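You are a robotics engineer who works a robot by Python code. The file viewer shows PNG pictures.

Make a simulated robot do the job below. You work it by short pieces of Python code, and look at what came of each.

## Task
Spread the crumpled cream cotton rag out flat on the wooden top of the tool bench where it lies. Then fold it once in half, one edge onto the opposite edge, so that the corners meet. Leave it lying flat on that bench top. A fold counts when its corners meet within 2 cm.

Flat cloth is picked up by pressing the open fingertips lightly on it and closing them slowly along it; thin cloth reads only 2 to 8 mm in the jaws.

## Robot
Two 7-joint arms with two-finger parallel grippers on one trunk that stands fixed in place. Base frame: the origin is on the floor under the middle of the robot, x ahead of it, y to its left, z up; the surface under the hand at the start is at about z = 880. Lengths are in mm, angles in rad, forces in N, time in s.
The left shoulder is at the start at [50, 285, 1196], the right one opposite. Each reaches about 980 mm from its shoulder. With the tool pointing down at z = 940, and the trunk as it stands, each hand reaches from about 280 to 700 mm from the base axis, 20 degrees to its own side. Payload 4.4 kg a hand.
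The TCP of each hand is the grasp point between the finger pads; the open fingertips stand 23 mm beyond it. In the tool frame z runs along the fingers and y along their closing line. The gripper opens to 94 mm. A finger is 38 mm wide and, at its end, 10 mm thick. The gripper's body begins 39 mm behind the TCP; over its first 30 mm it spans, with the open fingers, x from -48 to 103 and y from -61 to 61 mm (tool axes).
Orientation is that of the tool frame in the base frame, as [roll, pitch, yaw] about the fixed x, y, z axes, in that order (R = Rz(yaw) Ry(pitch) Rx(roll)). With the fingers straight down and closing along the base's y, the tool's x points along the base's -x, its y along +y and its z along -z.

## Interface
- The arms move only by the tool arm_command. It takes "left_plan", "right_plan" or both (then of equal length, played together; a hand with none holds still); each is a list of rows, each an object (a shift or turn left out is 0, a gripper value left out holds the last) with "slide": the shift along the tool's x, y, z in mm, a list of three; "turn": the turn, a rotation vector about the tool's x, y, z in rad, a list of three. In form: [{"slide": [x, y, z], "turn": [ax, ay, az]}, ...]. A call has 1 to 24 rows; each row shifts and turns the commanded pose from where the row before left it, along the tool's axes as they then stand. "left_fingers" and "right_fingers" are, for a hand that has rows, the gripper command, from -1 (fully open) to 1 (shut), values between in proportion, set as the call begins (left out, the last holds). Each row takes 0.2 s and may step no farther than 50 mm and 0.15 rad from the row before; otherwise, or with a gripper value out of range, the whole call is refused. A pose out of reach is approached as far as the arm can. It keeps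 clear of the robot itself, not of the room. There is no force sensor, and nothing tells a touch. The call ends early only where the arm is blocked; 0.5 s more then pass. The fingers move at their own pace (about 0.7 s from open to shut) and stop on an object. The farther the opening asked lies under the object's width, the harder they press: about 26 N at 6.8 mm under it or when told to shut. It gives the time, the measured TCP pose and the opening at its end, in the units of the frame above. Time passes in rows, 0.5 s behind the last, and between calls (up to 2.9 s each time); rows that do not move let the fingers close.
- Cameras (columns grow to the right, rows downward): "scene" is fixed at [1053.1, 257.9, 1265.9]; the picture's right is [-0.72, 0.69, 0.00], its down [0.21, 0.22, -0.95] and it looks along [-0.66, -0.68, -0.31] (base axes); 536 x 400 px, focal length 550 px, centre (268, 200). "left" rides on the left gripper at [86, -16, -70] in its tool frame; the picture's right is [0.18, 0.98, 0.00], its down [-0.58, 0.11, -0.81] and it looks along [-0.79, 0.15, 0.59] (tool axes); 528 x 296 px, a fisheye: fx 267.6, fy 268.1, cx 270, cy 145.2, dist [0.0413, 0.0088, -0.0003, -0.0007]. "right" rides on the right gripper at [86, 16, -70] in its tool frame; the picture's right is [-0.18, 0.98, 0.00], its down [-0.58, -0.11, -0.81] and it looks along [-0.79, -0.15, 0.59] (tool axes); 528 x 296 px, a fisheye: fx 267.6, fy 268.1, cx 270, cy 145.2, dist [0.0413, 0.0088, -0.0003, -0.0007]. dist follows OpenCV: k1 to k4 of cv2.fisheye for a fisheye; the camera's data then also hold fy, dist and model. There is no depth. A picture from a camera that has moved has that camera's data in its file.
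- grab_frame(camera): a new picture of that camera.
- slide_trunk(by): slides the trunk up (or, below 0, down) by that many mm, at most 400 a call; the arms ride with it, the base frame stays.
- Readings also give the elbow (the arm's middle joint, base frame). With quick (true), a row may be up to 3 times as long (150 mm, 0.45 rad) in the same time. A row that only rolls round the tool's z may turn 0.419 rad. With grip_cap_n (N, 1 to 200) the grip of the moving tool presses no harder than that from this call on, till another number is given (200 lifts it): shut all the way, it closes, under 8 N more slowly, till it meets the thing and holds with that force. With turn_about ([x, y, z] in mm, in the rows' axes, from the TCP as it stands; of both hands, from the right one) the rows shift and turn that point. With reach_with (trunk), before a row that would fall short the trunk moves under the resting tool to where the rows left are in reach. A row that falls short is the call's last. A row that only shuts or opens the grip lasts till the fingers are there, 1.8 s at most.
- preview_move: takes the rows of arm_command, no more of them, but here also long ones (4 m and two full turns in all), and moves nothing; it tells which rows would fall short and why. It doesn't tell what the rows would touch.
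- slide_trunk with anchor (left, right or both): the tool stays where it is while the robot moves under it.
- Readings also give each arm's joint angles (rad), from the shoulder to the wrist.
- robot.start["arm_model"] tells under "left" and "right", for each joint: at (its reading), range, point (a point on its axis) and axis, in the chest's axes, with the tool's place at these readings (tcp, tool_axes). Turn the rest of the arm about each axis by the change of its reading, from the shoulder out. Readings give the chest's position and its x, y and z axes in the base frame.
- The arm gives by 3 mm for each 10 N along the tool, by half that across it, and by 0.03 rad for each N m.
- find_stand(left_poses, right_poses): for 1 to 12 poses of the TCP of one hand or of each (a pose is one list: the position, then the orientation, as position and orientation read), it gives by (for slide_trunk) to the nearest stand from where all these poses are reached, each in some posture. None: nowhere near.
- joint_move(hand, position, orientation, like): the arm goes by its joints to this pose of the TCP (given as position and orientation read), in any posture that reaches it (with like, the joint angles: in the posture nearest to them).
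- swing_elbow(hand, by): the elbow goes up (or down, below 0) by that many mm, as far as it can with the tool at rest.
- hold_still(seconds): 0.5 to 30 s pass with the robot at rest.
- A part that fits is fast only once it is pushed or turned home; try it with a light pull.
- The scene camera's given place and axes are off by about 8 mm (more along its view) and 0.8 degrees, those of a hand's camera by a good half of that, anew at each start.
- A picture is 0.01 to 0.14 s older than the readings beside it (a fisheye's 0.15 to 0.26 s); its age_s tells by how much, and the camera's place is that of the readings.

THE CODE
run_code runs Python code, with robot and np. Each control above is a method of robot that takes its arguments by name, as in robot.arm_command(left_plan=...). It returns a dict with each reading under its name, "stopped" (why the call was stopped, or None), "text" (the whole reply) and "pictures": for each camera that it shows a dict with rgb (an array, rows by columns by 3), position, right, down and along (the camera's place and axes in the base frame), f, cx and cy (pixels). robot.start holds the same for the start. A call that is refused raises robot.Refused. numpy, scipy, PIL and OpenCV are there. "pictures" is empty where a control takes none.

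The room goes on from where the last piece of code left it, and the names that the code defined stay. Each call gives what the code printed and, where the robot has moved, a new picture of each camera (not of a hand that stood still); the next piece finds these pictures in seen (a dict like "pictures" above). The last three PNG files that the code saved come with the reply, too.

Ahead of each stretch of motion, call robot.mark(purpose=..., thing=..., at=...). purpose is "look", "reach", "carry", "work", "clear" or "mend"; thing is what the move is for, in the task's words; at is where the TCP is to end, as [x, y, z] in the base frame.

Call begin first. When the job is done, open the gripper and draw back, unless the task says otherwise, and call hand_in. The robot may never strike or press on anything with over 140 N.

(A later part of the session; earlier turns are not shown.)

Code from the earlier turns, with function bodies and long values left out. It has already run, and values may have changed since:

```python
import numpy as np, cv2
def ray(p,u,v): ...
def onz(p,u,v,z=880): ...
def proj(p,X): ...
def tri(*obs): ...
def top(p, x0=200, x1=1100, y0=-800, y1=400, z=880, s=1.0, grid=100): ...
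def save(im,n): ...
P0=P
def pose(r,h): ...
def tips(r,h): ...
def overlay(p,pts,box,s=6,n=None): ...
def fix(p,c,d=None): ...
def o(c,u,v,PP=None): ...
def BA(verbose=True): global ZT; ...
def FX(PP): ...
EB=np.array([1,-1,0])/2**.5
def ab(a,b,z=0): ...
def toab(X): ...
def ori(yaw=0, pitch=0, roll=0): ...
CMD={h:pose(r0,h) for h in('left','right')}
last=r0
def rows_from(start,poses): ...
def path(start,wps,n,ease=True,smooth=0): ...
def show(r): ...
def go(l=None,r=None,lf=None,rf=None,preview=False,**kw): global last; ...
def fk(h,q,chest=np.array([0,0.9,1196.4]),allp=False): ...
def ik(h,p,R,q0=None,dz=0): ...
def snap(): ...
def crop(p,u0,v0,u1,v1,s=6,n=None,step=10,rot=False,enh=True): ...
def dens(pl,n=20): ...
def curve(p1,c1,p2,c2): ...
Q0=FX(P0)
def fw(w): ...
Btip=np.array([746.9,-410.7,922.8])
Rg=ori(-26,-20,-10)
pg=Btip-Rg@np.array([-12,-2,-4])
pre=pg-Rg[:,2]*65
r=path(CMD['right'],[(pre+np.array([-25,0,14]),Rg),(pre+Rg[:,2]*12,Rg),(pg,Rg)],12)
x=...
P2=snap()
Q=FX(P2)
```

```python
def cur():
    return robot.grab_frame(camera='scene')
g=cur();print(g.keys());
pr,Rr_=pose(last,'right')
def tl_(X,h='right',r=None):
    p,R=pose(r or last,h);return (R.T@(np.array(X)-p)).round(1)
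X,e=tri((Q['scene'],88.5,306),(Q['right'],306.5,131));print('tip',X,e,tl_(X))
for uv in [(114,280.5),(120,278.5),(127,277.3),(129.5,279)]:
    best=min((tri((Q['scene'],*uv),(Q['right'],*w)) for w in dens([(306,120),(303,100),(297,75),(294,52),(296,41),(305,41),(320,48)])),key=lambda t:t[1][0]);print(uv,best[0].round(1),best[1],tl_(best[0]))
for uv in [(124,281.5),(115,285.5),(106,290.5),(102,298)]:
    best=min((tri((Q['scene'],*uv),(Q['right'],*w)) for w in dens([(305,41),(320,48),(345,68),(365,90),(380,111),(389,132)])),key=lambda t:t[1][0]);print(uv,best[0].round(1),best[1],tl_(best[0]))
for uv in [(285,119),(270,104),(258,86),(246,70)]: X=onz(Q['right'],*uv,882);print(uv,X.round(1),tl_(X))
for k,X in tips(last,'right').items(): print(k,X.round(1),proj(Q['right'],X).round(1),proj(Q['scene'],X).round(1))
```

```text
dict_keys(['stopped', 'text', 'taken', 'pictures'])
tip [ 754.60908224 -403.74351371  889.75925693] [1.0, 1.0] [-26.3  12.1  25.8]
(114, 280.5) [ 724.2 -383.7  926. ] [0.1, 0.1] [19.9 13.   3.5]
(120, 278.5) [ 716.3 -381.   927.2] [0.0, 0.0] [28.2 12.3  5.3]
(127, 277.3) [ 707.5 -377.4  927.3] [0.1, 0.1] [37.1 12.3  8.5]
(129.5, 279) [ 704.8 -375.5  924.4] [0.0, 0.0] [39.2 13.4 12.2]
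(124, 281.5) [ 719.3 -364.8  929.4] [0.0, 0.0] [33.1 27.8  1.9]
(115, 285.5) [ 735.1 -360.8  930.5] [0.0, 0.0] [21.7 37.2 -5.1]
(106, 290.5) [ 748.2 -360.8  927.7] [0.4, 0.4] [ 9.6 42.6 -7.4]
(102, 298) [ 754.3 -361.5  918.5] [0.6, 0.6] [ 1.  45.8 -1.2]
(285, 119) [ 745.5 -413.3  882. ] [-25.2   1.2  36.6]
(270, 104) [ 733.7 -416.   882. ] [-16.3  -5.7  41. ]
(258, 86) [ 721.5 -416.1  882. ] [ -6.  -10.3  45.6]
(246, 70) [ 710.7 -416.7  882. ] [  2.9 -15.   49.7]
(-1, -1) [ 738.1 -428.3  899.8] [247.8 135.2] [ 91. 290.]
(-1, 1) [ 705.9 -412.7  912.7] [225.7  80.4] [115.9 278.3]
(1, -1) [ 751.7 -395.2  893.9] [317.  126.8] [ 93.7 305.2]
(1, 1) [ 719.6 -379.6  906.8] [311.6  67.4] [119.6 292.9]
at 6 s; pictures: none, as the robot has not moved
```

```python
Rg=ori(-26,-16,-4)
tipc=np.array([735,-407.5,889.5]);pg=tipc-23*Rg[:,2]
print(pg,[ (pg+Rg@np.array([sx*19,sy*18,23])).round(1) for sx in(-1,1) for sy in(-1,1)])
robot.mark(purpose='reach',thing='corner of the cotton rag',at=[float(v) for v in pg])
x=go(r=path(CMD['right'],[(pg,Rg)],3))
x=go(r=[CMD['right']],rf=1)
P3=snap();Q=FX(P3)
crop(P3['right'],170,0,450,190,5,'b.png',rot=True)
crop(P3['scene'],40,240,215,380,8,'c.png')
```

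```text
[ 741.38748996 -408.83032969  911.55516255] [array([ 743.9, -431.8,  885.5]), array([ 759. , -399.2,  883.1]), array([ 711. , -415.8,  895.9]), array([ 726.1, -383.2,  893.5])]
t 6.7 stopped None
left [ 604.6 -189.3 1013. ] ab [ 293.7  561.4 1013. ] err [ 0.  -1.9  3. ] 0.006 w 94.1 q [1.564, -0.195, -1.62, 1.051, -1.553, 1.525, -2.679] elb [460.5, 184.9, 1190.7]
right [ 742.8 -408.9  915. ] ab [236.1 814.4 915. ] err [ 1.4 -0.1  3.4] 0.004 w 36.3 q [1.37, 0.602, -1.497, 0.876, -1.541, 1.688, -2.419] elb [401.7, -504.2, 1124.3]
chest [0.3, -0.7, 1195.7]
t 7.5 stopped None
left [ 604.7 -189.2 1012.9] ab [ 293.8  561.4 1012.9] err [ 0.1 -1.8  2.9] 0.006 w 94.1 q [1.564, -0.195, -1.62, 1.051, -1.555, 1.525, -2.679] elb [460.5, 184.9, 1190.7]
right [ 741.6 -408.3  912.9] ab [235.7 813.1 912.9] err [0.2 0.5 1.3] 0.003 w 2.0 q [1.37, 0.602, -1.497, 0.878, -1.541, 1.688, -2.424] elb [399.1, -504.0, 1126.4]
chest [0.3, -0.7, 1195.7]
at 8 s; pictures: scene, right, b.png, c.png
```

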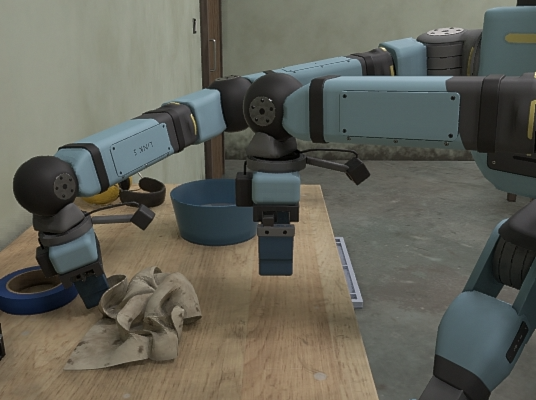

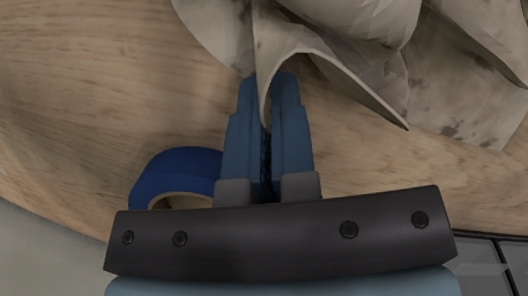

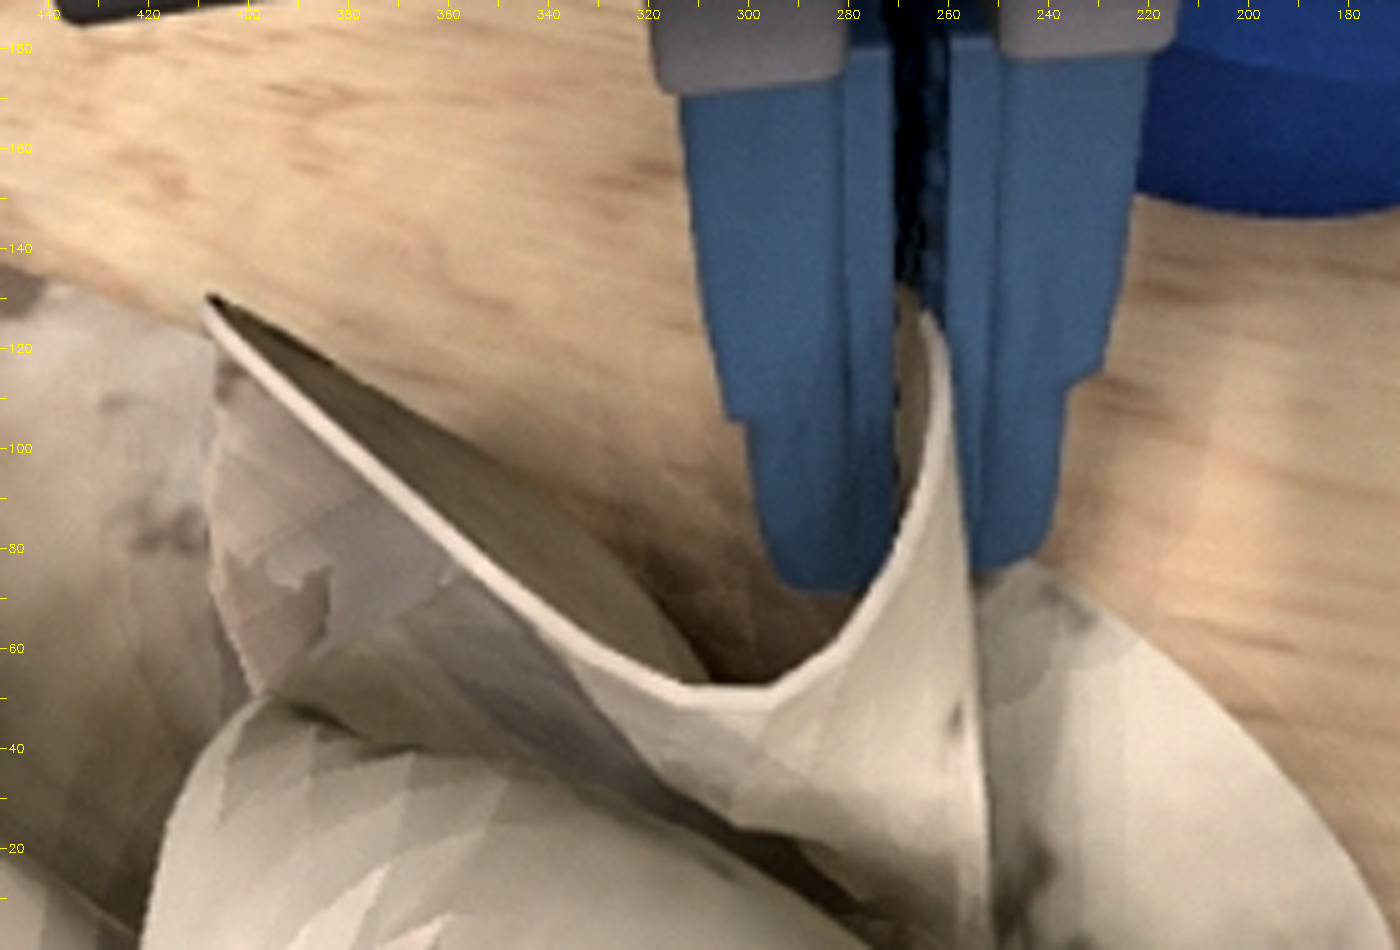

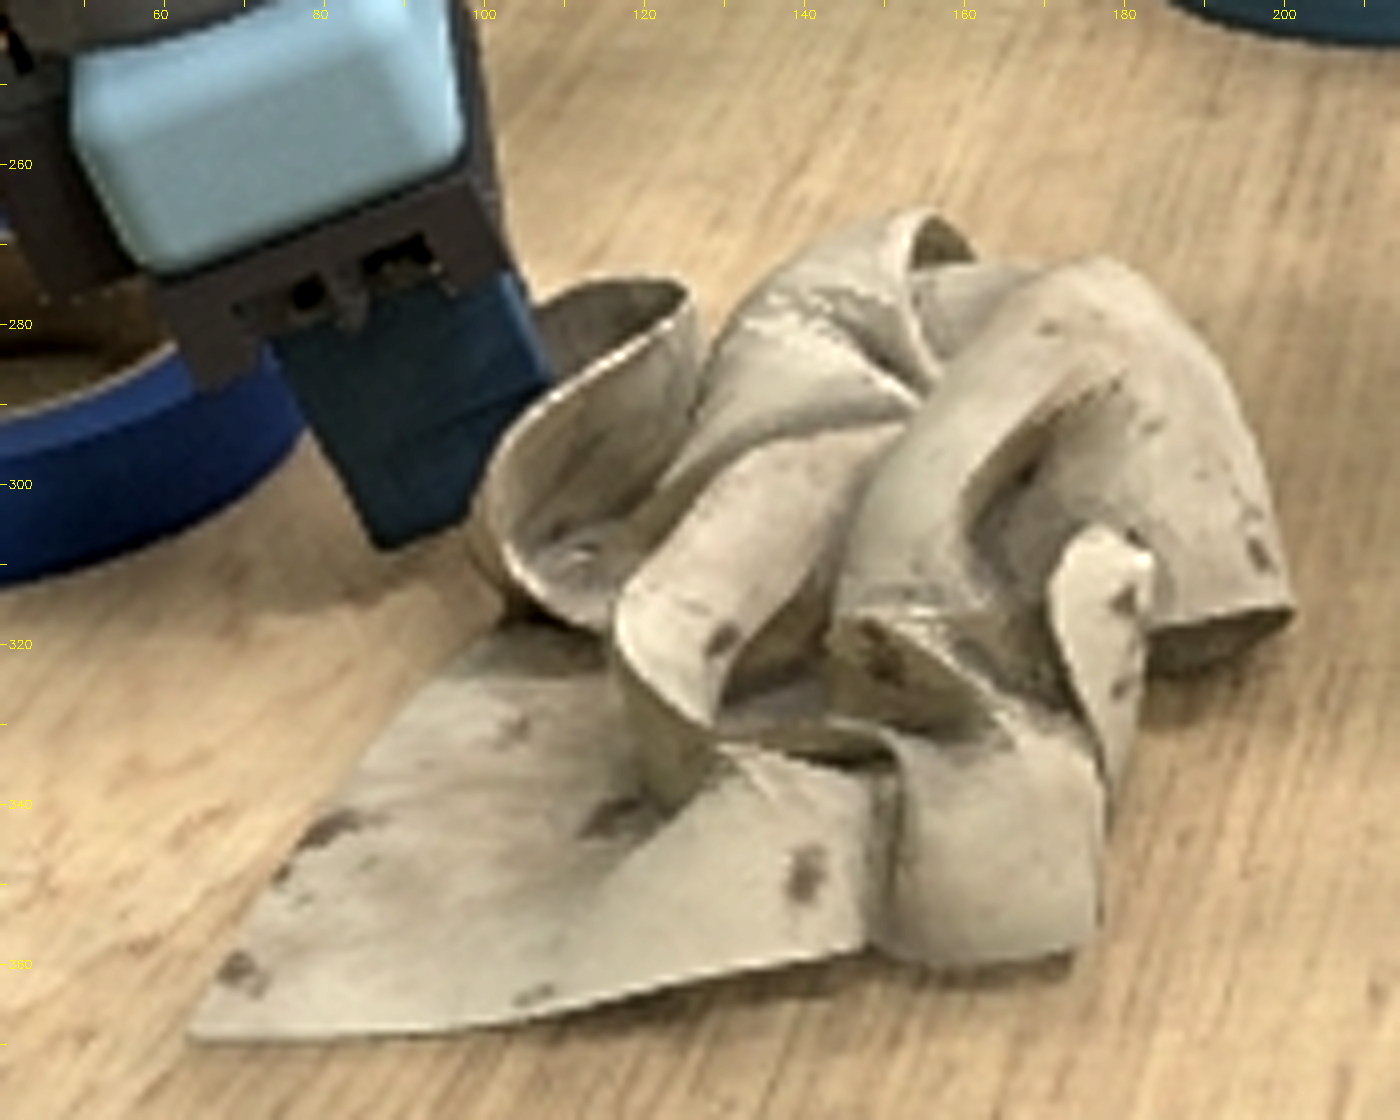

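```python
tgt=ab(270,705,1310)
robot.mark(purpose='work',thing='cotton rag',at=[float(v) for v in tgt])
r=path(CMD['right'],[(ab(240,800,975),ori(-30,-8,0)),(ab(262,735,1120),ori(-42,10)),(tgt,ori(-45,20))],16)
l=path(CMD['left'],[(ab(295,490,1060),ori(-45,35))],10);l+= [l[-1]]*6
x=go(l,r,preview=True)
if 'every row' in x['text']: x=go(l,r)
```

```text
every row is in reach
t 11.2 stopped None
left [ 554.  -139.1 1061.3] ab [ 293.4  490.1 1061.3] err [-1.1 -1.2  1.3] 0.003 w 94.1 q [1.6, 0.147, -1.606, 1.717, -2.009, 1.126, -2.243] elb [469.0, 325.2, 1206.5]
right [ 689.  -307.5 1309. ] ab [ 269.8  704.6 1309. ] err [-0.4  0.1 -1. ] 0.006 w 2.0 q [2.018, 0.649, -1.618, 1.388, -1.616, 1.829, -1.682] elb [363.7, -522.1, 1344.9]
chest [0.4, -0.8, 1195.9]
at 11 s; pictures: scene, right, left
```

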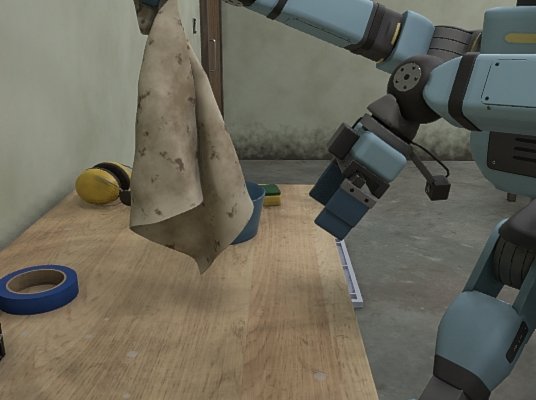

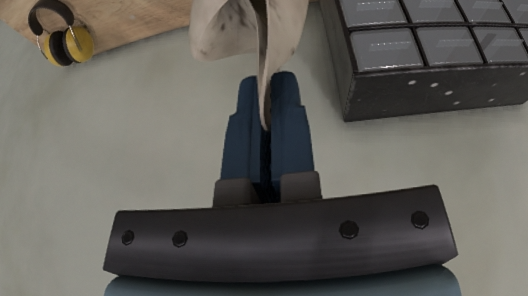

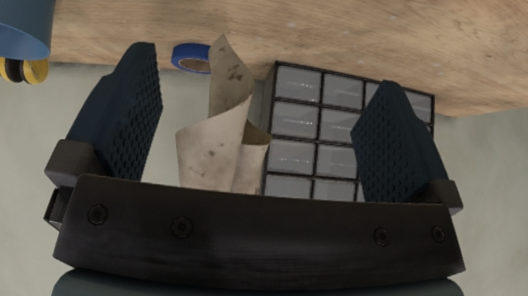

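```python
P4=snap();Q=FX(P4)
crop(P4['scene'],100,0,290,290,4,'a.png')
crop(P4['left'],150,20,300,205,6,'b.png',rot=True)
crop(P4['right'],170,0,330,140,6,'c.png',rot=True)
```

```text
at 14 s; pictures: a.png, b.png, c.png
```

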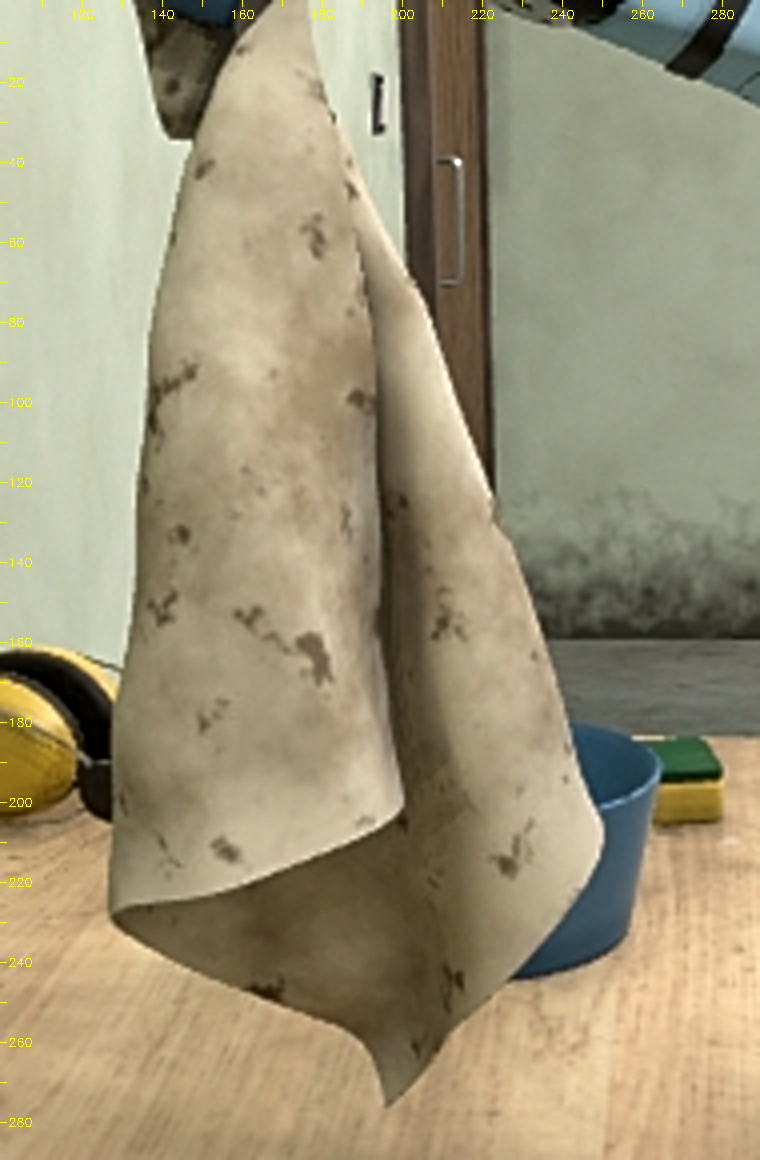

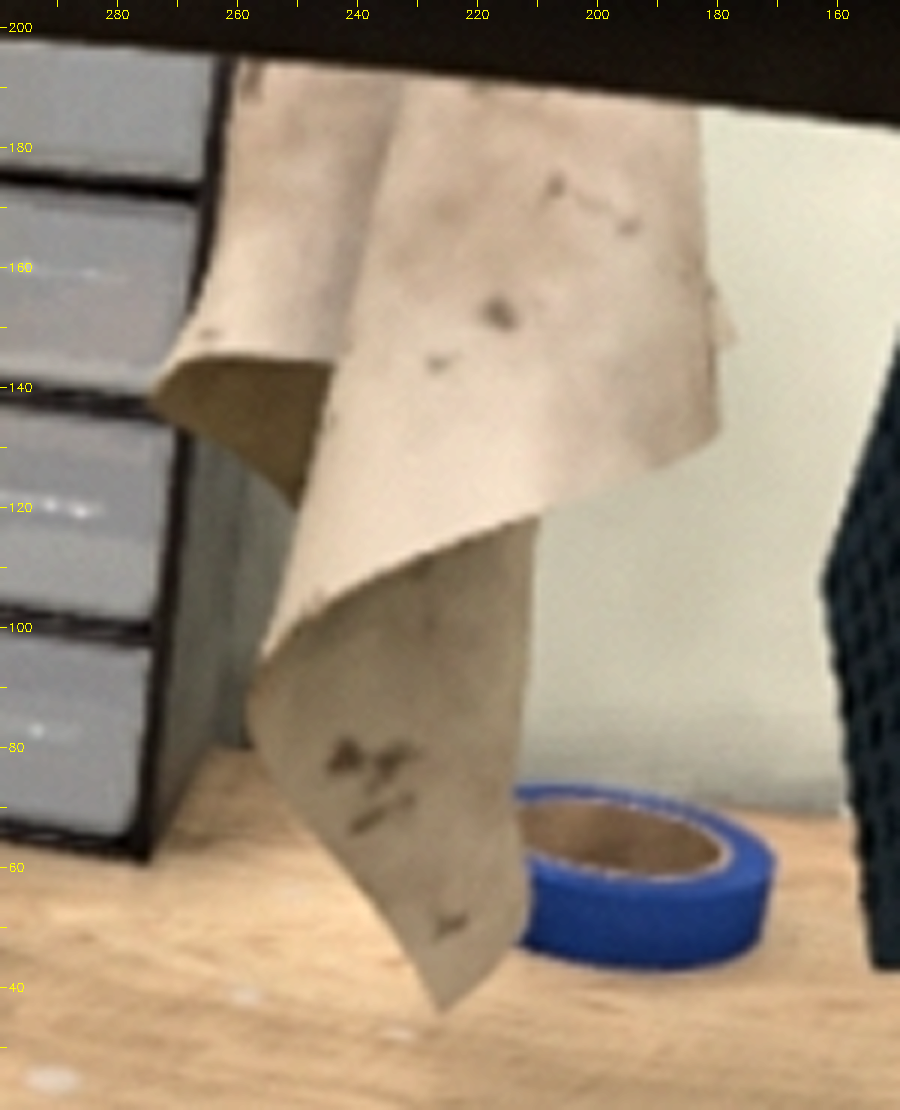

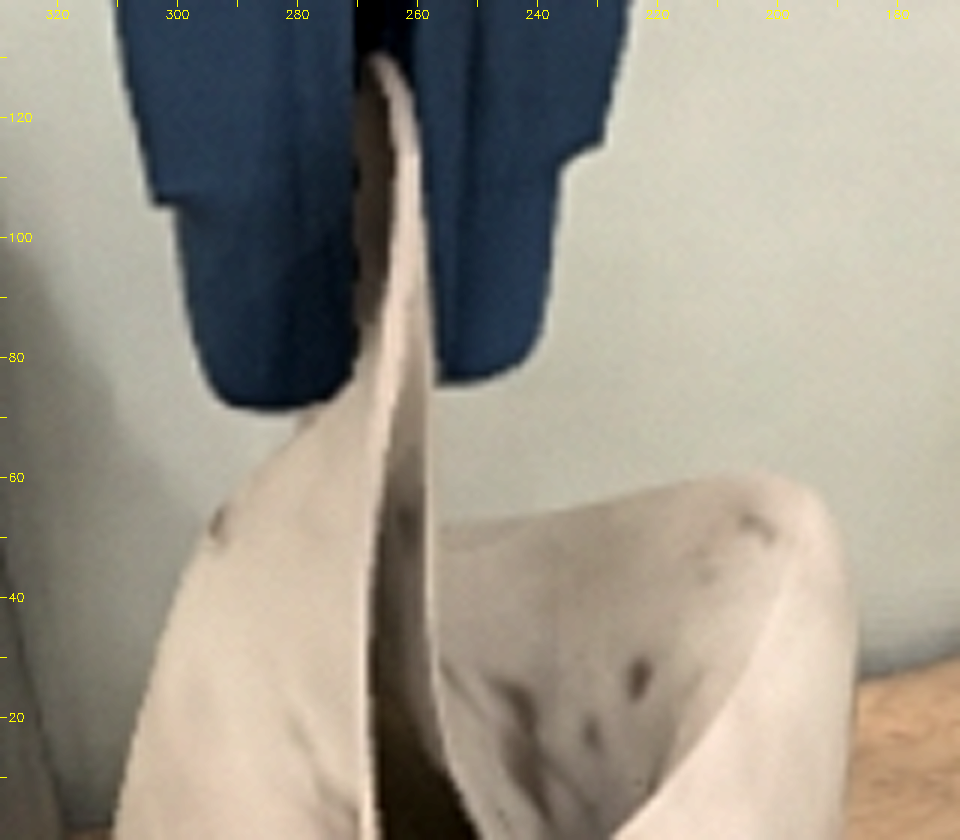

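```python
P5=snap();Q=FX(P5)
print(np.abs(P5['scene']['rgb'].astype(int)-P4['scene']['rgb']).mean())
def curve(p1,c1,p2,c2):
    D=dens(c2,10)
    for uv in c1:
        best=min(((tri((p1,*uv),(p2,*w)),w) for w in D),key=lambda t:t[0][1][0])
        print(uv,'ab',toab(best[0][0]),best[0][1],best[1].round(1))
X,e=tri((Q['scene'],196,276),(Q['left'],226,36));print('D',toab(X),e)
print('layer1 hem');curve(Q['scene'],[(135,225.5),(150,223.5),(165,218),(180,211),(192,206),(199,201.5)],Q['left'],[(275,138),(272,142),(268,145),(255,145),(244,144)])
print('layer2 hem');curve(Q['scene'],[(140,237),(160,246),(180,254),(190,260)],Q['left'],[(275,138),(262,130),(250,120),(230,100),(212,75),(211,55),(226,36)])
print('flute2 hem');curve(Q['scene'],[(210,260),(225,246),(238,231),(248,217),(250,208)],Q['left'],[(226,36),(235,57),(248,72),(258,87),(250,103),(230,113),(210,119),(195,125),(180,132)])
for b in (650,700,750,800): 
    o_,d=ray(Q['left'],177,146);X=o_+d*(b-o_@EB)/(d@EB);print('C?',toab(X),np.linalg.norm(X-CMD['right'][0]).round(),proj(Q['scene'],X).round())
crop(P5['scene'],120,150,270,290,8,'a.png')
crop(P5['left'],165,90,290,200,9,'b.png',rot=True)
```

```text
0.8344247512437811
D [263.9 666.1 944.9] [0.2, 0.2]
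layer1 hem
(135, 225.5) ab [ 338.   721.7 1044.6] [0.3, 0.3] [275. 138.]
(150, 223.5) ab [ 335.1  705.  1045.9] [0.2, 0.2] [275. 138.]
(165, 218) ab [ 330.2  688.4 1050.6] [0.0, 0.0] [272.9 140.8]
(180, 211) ab [ 322.7  672.  1056.6] [0.1, 0.1] [268. 145.]
(192, 206) ab [ 309.1  659.9 1058.3] [0.1, 0.1] [256.3 145. ]
(199, 201.5) ab [ 296.2  653.2 1059.2] [0.3, 0.3] [244. 144.]
layer2 hem
(140, 237) ab [ 282.3  731.6 1007.3] [0.2, 0.2] [234. 104.]
(160, 246) ab [256.2 712.9 983.9] [0.4, 0.4] [215.6  80. ]
(180, 254) ab [250.7 688.2 970.6] [0.1, 0.1] [211.4  63. ]
(190, 260) ab [251.7 675.1 962.8] [0.6, 0.6] [212.5  53.1]
flute2 hem
(210, 260) ab [276.  645.1 973.5] [0.1, 0.1] [234.1  54.9]
(225, 246) ab [ 295.   623.4 1001.1] [0.0, 0.0] [252.  78.]
(238, 231) ab [ 296.7  606.7 1021.5] [0.2, 0.2] [253.2  96.6]
(248, 217) ab [ 284.1  595.  1035.7] [0.2, 0.2] [236. 110.]
(250, 208) ab [ 271.2  592.9 1042.8] [0.1, 0.1] [218.  116.6]
C? [ 232.1  650.  1067.9] 251.0 [208. 180.]
C? [ 222.5  700.  1068. ] 247.0 [171. 178.]
C? [ 212.9  750.  1068.1] 253.0 [135. 176.]
C? [ 203.3  800.  1068.2] 268.0 [100. 174.]
at 14 s; pictures: a.png, b.png
```

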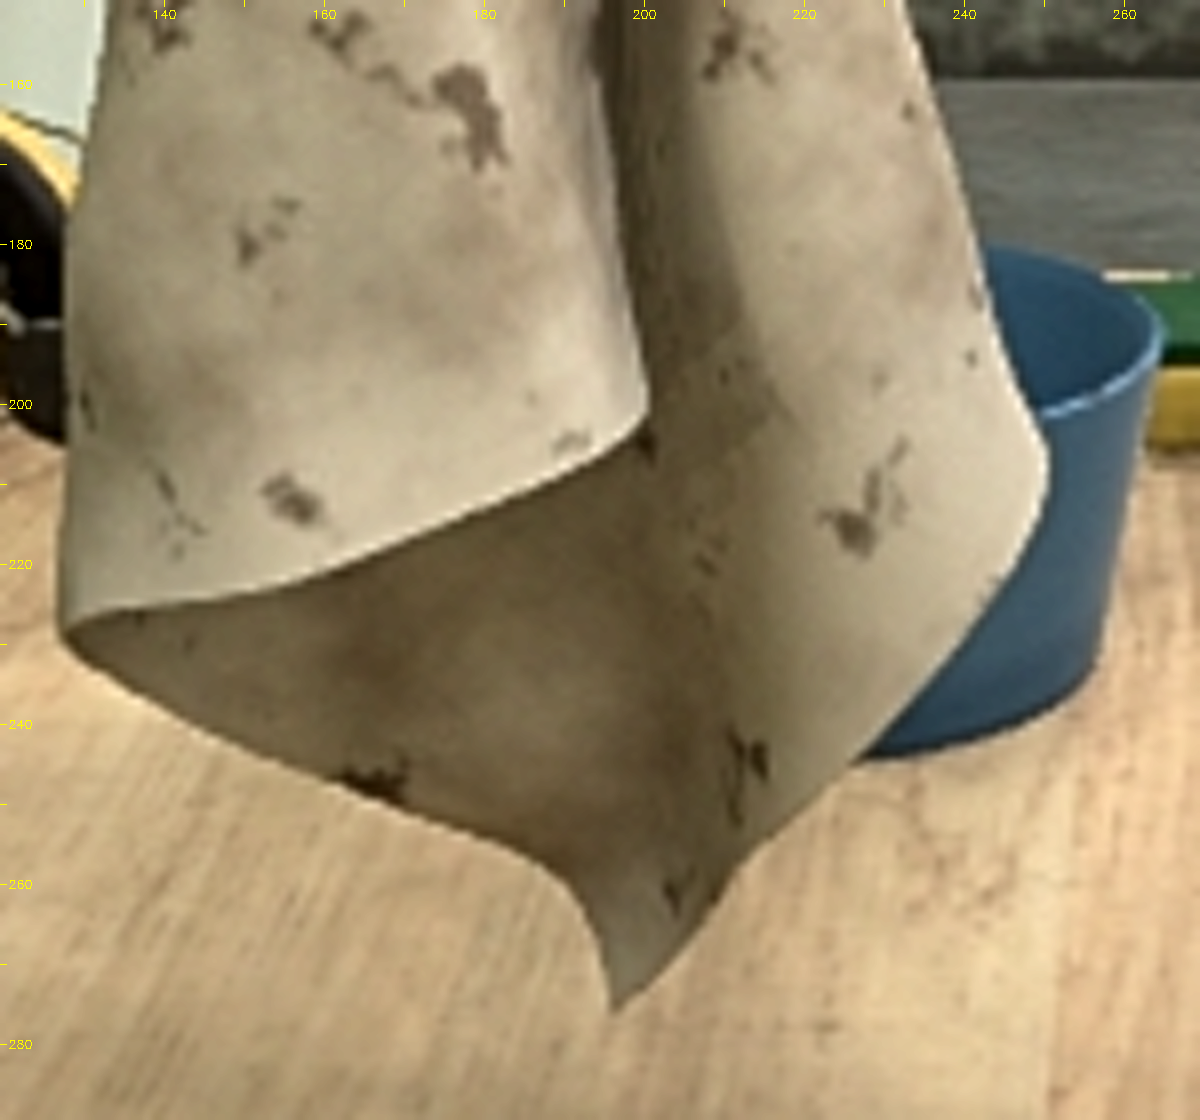

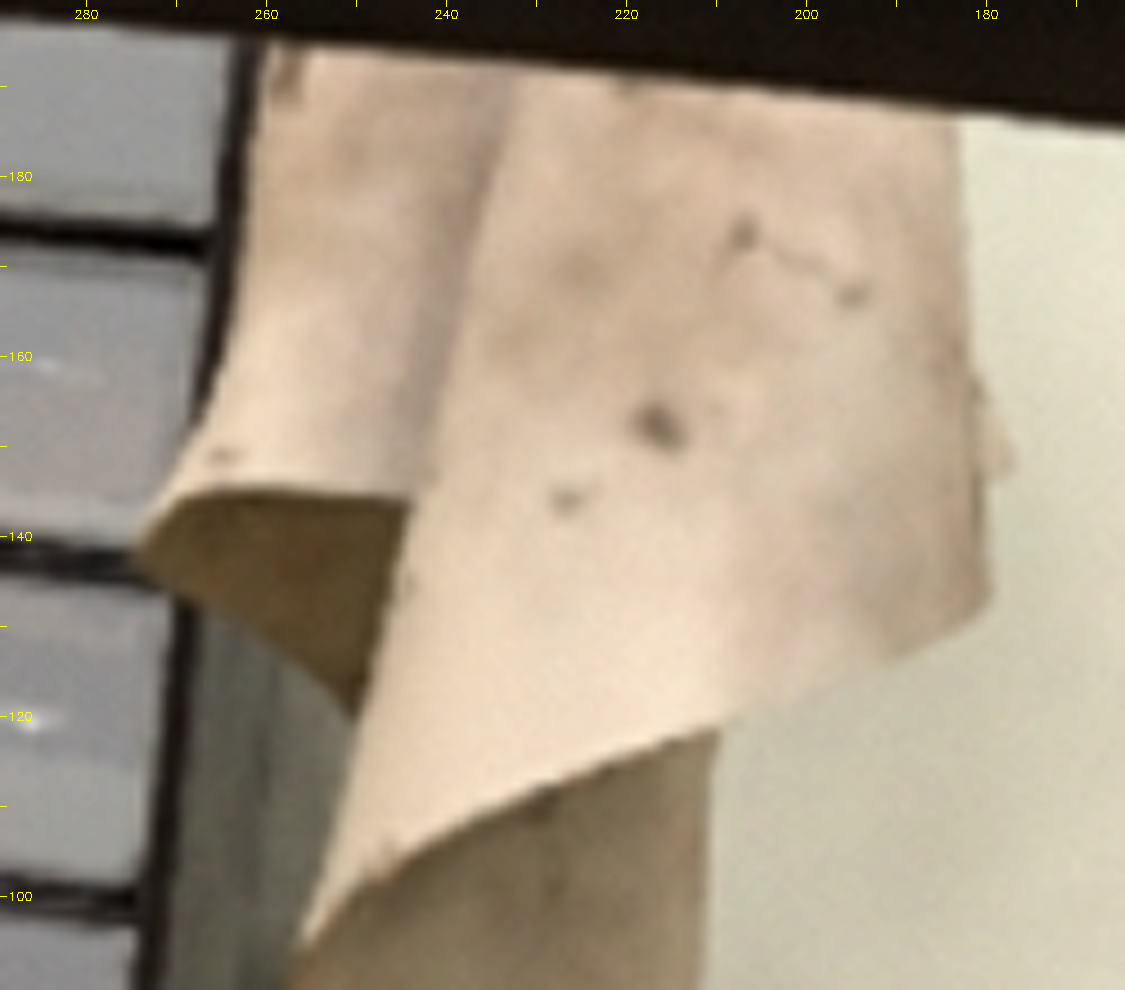

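```python
tgt=ab(270,690,1310)
robot.mark(purpose='work',thing='cotton rag',at=[float(v) for v in tgt])
n=23
t=np.arange(1,n+1)/n
w=np.ones(n);w[0]=w[-1]=.45;w[1]=w[-2]=.85;t=np.cumsum(w)/w.sum()
p0=CMD['right'][0]
r=[(p0+(tgt-p0)*s,ori(-45-180*s,20)) for s in t]
print(np.pi/w.sum())
l=path(CMD['left'],[(ab(318,535,1068),ori(-45,62))],n)
x=go(l,r,preview=True)
if 'every row' in x['text']: x=go(l,r,lf=fw(60))
```

```text
0.14544410433286079
every row is in reach
t 19.4 stopped None
left [ 603.2 -154.6 1067.6] ab [ 317.2  535.8 1067.6] err [ 0.  -1.2 -0.4] 0.003 w 59.7 q [1.464, 0.194, -1.576, 1.717, -2.588, 0.853, -2.033] elb [465.2, 345.6, 1152.3]
right [ 677.1 -296.5 1308.8] ab [ 269.1  688.4 1308.8] err [-1.7  0.5 -1.2] 0.003 w 2.0 q [2.258, 0.518, -2.201, 1.098, -0.618, 1.766, 1.241] elb [345.2, -477.8, 1419.9]
chest [0.1, -0.7, 1195.4]
at 20 s; pictures: scene, right, left
```

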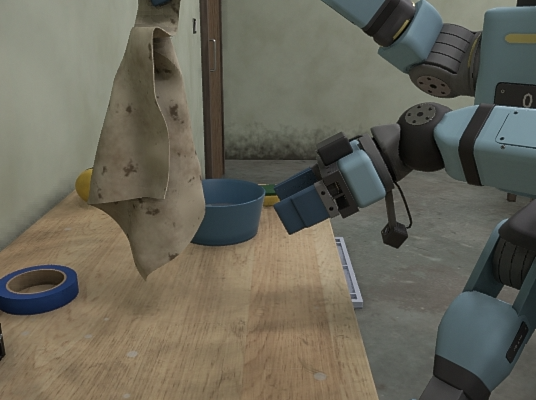

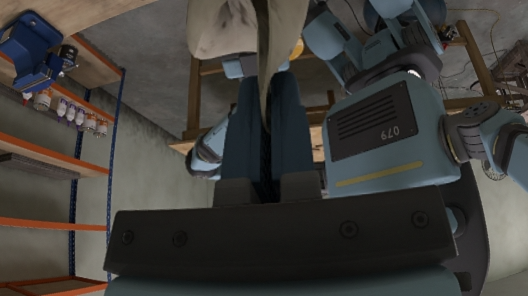

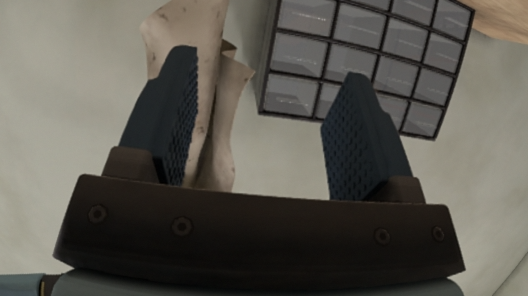

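```python
P6=snap();Q=FX(P6)
crop(P6['scene'],70,0,230,290,4,'a.png')
crop(P6['left'],130,0,290,200,5,'b.png',rot=True)
crop(P6['scene'],120,130,210,230,9,'c.png')
```

```text
at 21 s; pictures: a.png, b.png, c.png
```

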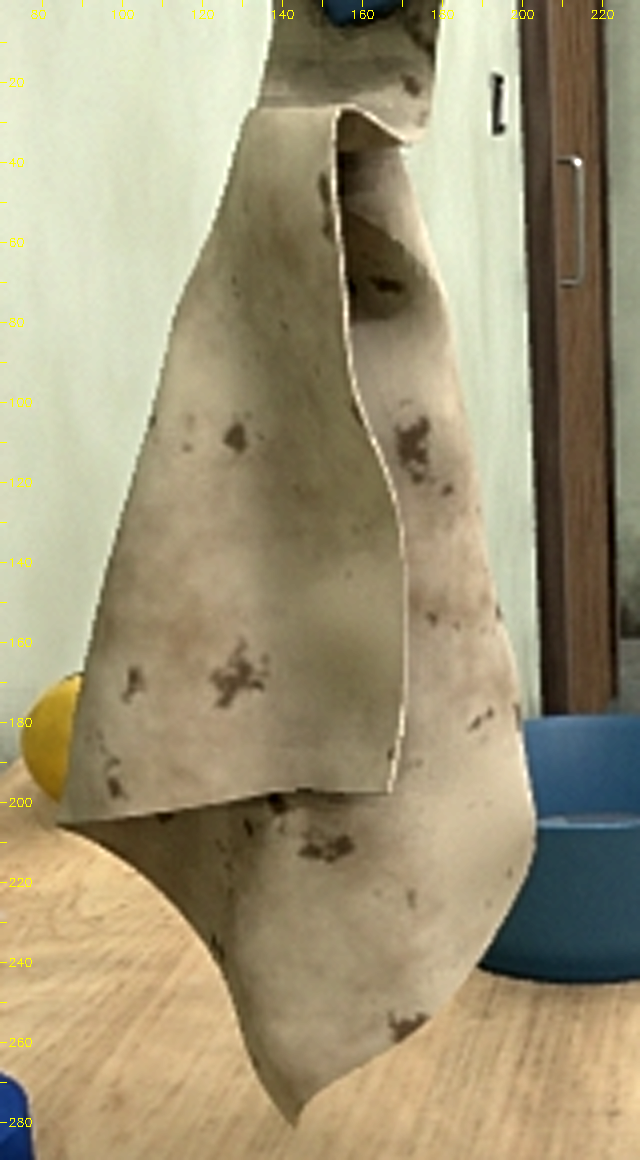

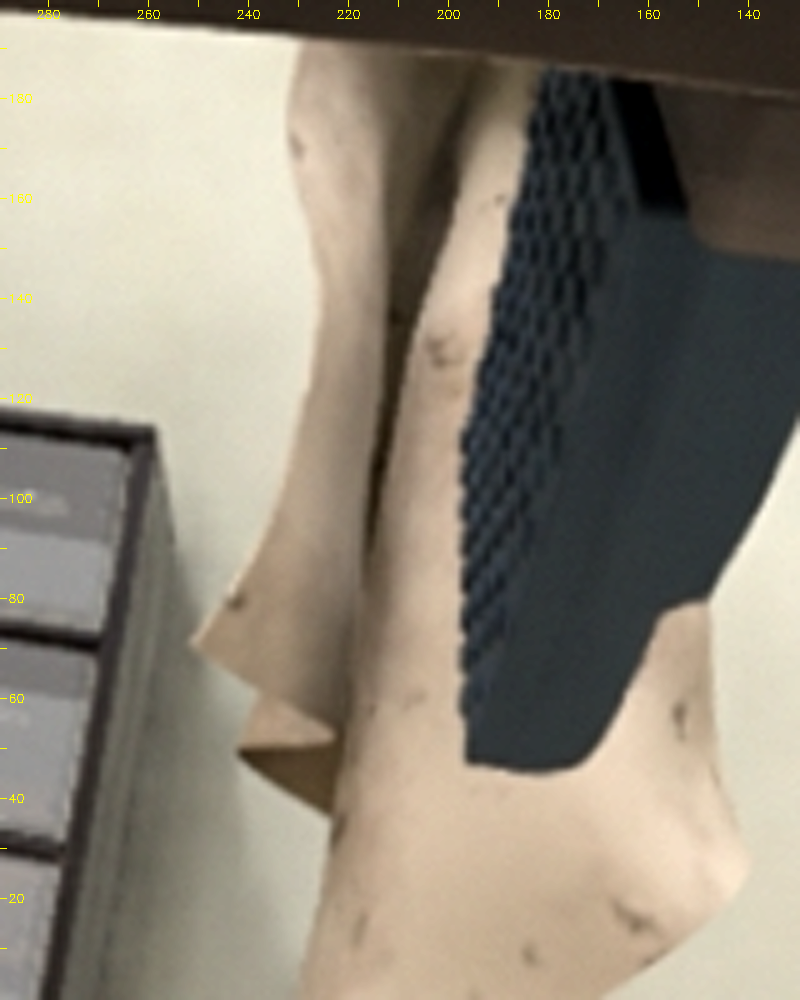

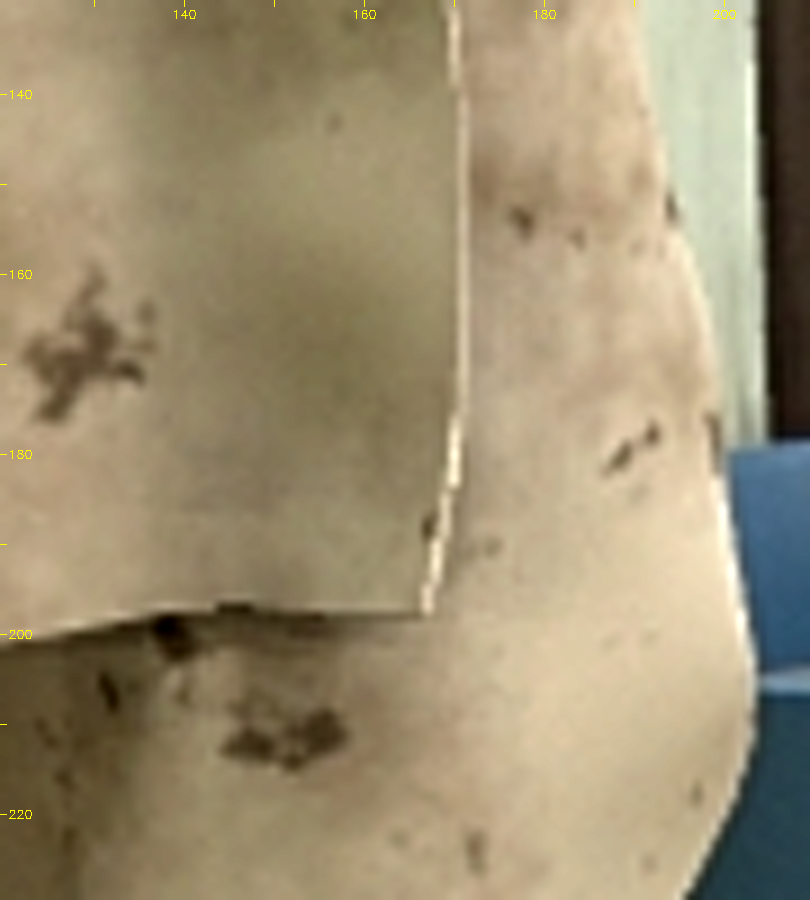

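```python
X,e=tri((Q['scene'],167,197.7),(Q['left'],251,71));print('C',toab(X),e);Ctip=X
print('edge up');curve(Q['scene'],[(168.3,190),(170,180),(171,170),(171,155),(170.5,140),(168,122),(160,105)],Q['left'],[(251,71),(243,81),(236,93),(231,108),(227,128),(225.5,145),(229,160),(232,175)])
print('hem');curve(Q['scene'],[(160,197.7),(152,197.3),(145,196.7),(135,198.5),(120,201)],Q['left'],[(251,71),(238,61),(229,56),(222,52)])
print('flute2');curve(Q['scene'],[(86,205.5)],Q['left'],[(242,50),(236,50),(222,51)])
print('spots',[toab(tri((Q['scene'],*a),(Q['left'],*b))[0]) for a,b in[((167,188),(242.5,79))]])
print('layer2 silhouette in left');
for uv in [(219,70),(217,90),(221,50)]:
    for b in(660,680,700):
        o_,d=ray(Q['left'],*uv);X=o_+d*(b-o_@EB)/(d@EB);print(uv,toab(X),proj(Q['scene'],X).round())
```

```text
C [ 317.3  687.4 1070.6] [0.5, 0.5]
edge up
(168.3, 190) ab [ 312.2  686.3 1079. ] [0.1, 0.1] [243.8  80. ]
(170, 180) ab [ 307.6  684.6 1089.4] [0.3, 0.3] [237.4  90.6]
(171, 170) ab [ 304.7  683.2 1101.2] [0.1, 0.1] [232.5 103.5]
(171, 155) ab [ 302.7  682.8 1118.1] [0.5, 0.5] [228.6 120. ]
(170.5, 140) ab [ 302.4  682.3 1136.2] [0.0, 0.0] [226.1 138.2]
(168, 122) ab [ 307.   682.9 1158.1] [0.2, 0.2] [228.6 158.5]
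(160, 105) ab [ 311.4  690.  1177.8] [0.2, 0.2] [231.4 172. ]
hem
(160, 197.7) ab [ 316.5  695.7 1070.8] [0.0, 0.0] [249.7  70. ]
(152, 197.3) ab [ 312.9  705.8 1070.1] [0.0, 0.0] [245.8  67. ]
(145, 196.7) ab [ 311.7  714.3 1070.5] [0.1, 0.1] [244.5  66. ]
(135, 198.5) ab [ 289.4  732.  1061.8] [0.8, 0.8] [224.1  53.2]
(120, 201) ab [ 288.5  750.3 1061. ] [3.5, 3.5] [223.4  52.8]
flute2
(86, 205.5) ab [ 308.2  785.8 1060.2] [2.0, 2.0] [242.  50.]
spots [array([ 310.6,  688.3, 1079.7])]
layer2 silhouette in left
(219, 70) [ 290.8  660.  1067.9] [194. 194.]
(219, 70) [ 289.4  680.  1071.5] [177. 190.]
(219, 70) [ 288.   700.  1075.2] [161. 187.]
(217, 90) [ 290.9  660.  1084.4] [193. 180.]
(217, 90) [ 289.5  680.  1089.6] [176. 176.]
(217, 90) [ 288.2  700.  1094.8] [160. 171.]
(221, 50) [ 290.5  660.  1051.9] [194. 206.]
(221, 50) [ 289.1  680.  1054.1] [178. 204.]
(221, 50) [ 287.7  700.  1056.2] [162. 202.]
at 21 s; pictures: none, as the robot has not moved
```

```python
RgL=ori(-55,85);pgL=ab(322,691,1077)
robot.mark(purpose='reach',thing='second corner of the cotton rag',at=[float(v) for v in pgL])
l=path(CMD['left'],[(ab(322,620,1077),RgL),(ab(322,648,1077),RgL)],7)
x=go(l,preview=True)
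if 'every row' in x['text']: x=go(l,lf=fw(40))
P7=snap();Q=FX(P7)
crop(P7['left'],150,0,380,200,5,'b.png',rot=True)
crop(P7['scene'],120,130,260,240,8,'c.png')
```

```text
every row is in reach
t 22.8 stopped None
left [ 685.6 -231.3 1074.7] ab [ 321.2  648.3 1074.7] err [-0.3 -0.8 -2.3] 0.006 w 40.0 q [1.147, -0.007, -1.243, 1.312, -2.794, 0.356, -2.433] elb [438.5, 261.9, 1026.6]
right [ 677.4 -296.7 1308.6] ab [ 269.2  688.8 1308.6] err [-1.4  0.3 -1.4] 0.002 w 2.0 q [2.258, 0.517, -2.201, 1.096, -0.618, 1.768, 1.239] elb [345.2, -477.8, 1419.9]
chest [-0.7, -1.2, 1194.3]
at 23 s; pictures: scene, left, b.png, c.png
```

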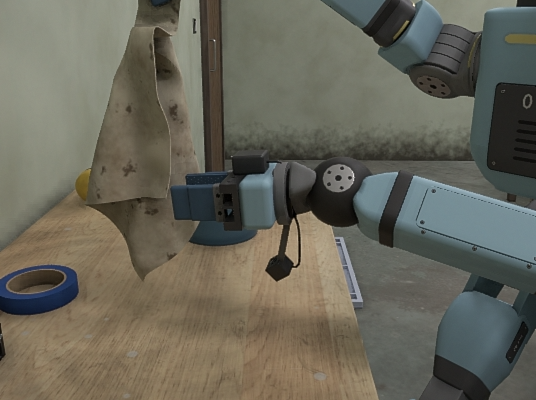

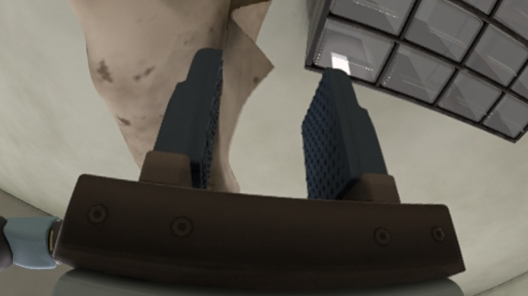

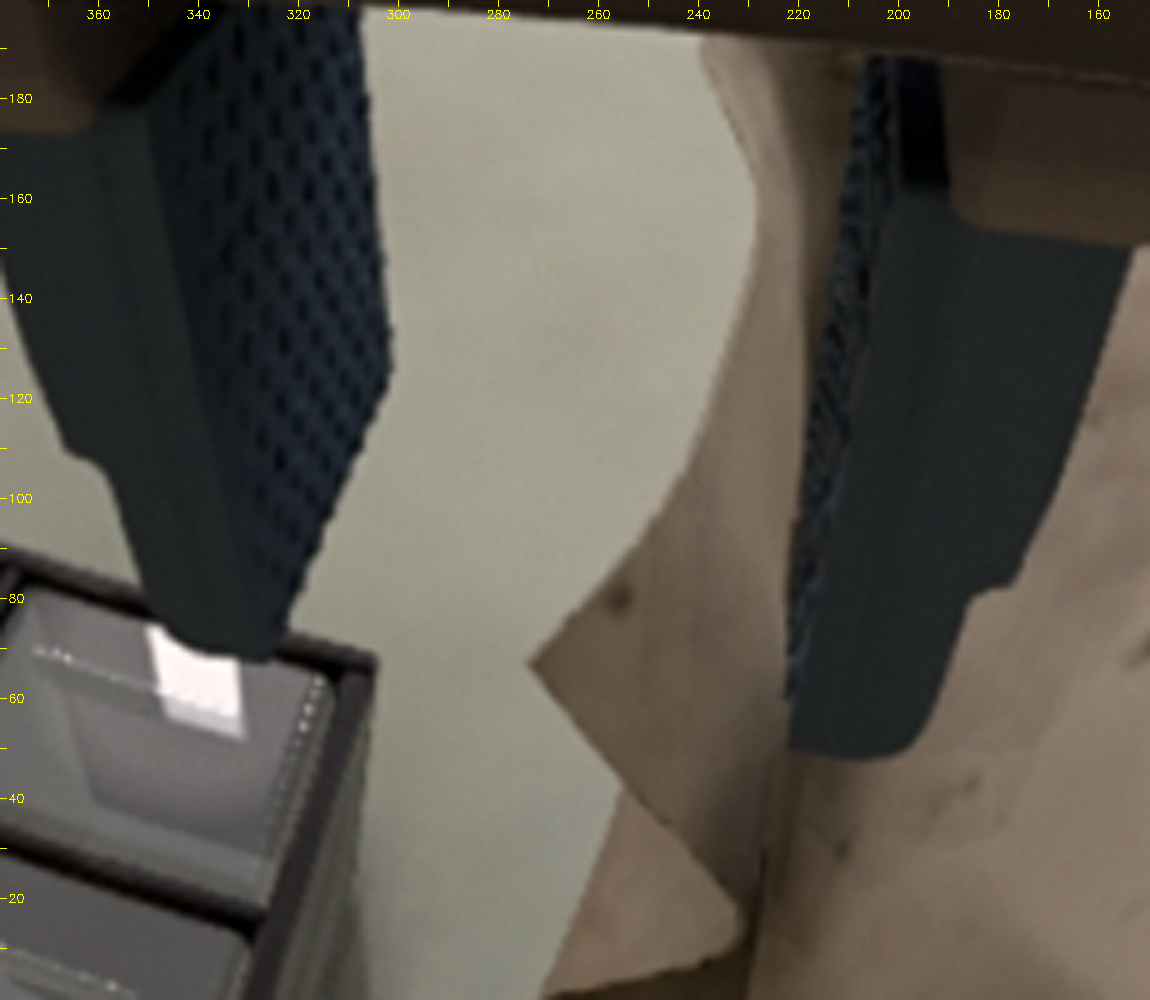

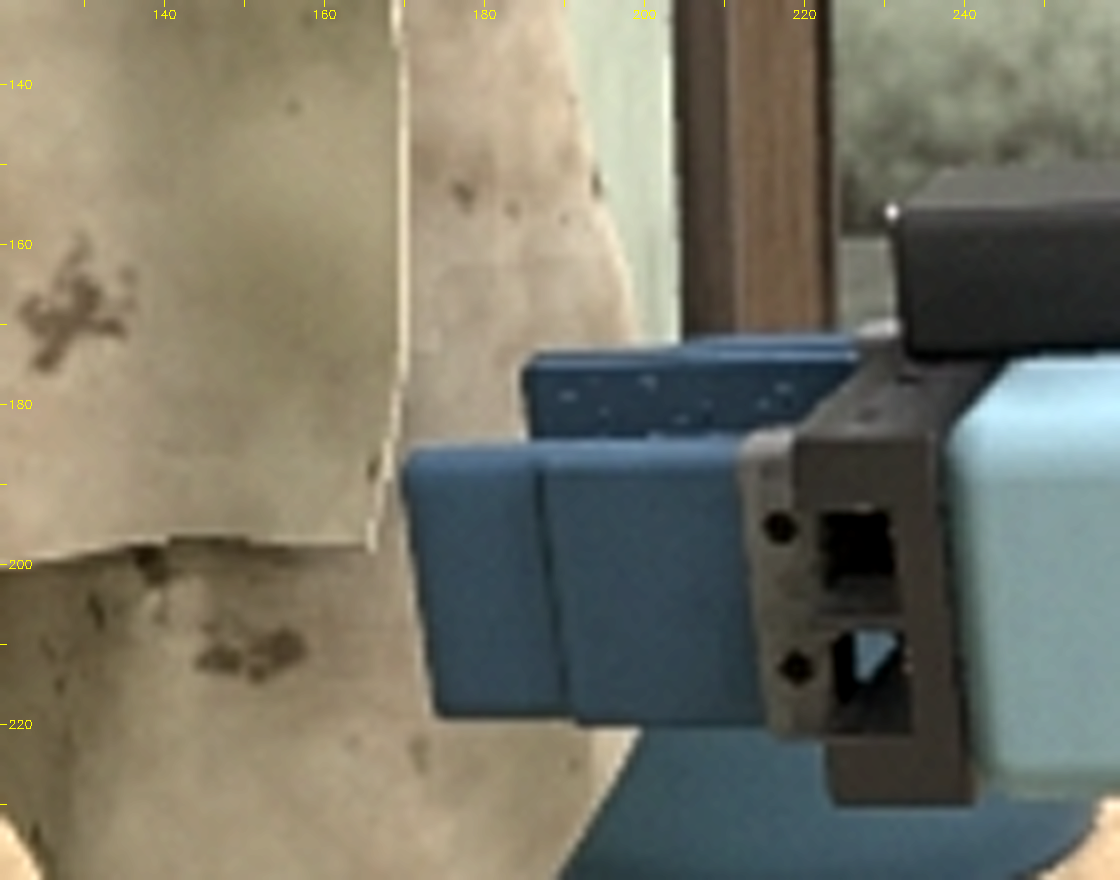

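```python
pgL=ab(321,694,1079)
robot.mark(purpose='reach',thing='second corner of the cotton rag',at=[float(v) for v in pgL])
x=go(path(CMD['left'],[(pgL,RgL)],4))
P8=snap();Q=FX(P8)
crop(P8['left'],150,0,380,200,5,'b.png',rot=True)
crop(P8['scene'],100,130,240,240,8,'c.png')
```

```text
t 24.2 stopped None
left [ 717.2 -264.6 1078. ] ab [ 320.   694.2 1078. ] err [-0.5 -0.8 -1. ] 0.01 w 40.0 q [1.218, -0.105, -1.286, 1.11, -2.733, 0.265, -2.44] elb [443.2, 223.1, 1056.4]
right [ 677.4 -296.8 1308.5] ab [ 269.1  688.9 1308.5] err [-1.4  0.2 -1.5] 0.002 w 2.0 q [2.258, 0.517, -2.201, 1.096, -0.618, 1.768, 1.239] elb [345.2, -477.8, 1419.9]
chest [-0.8, -1.3, 1194.3]
at 25 s; pictures: scene, left, b.png, c.png
```

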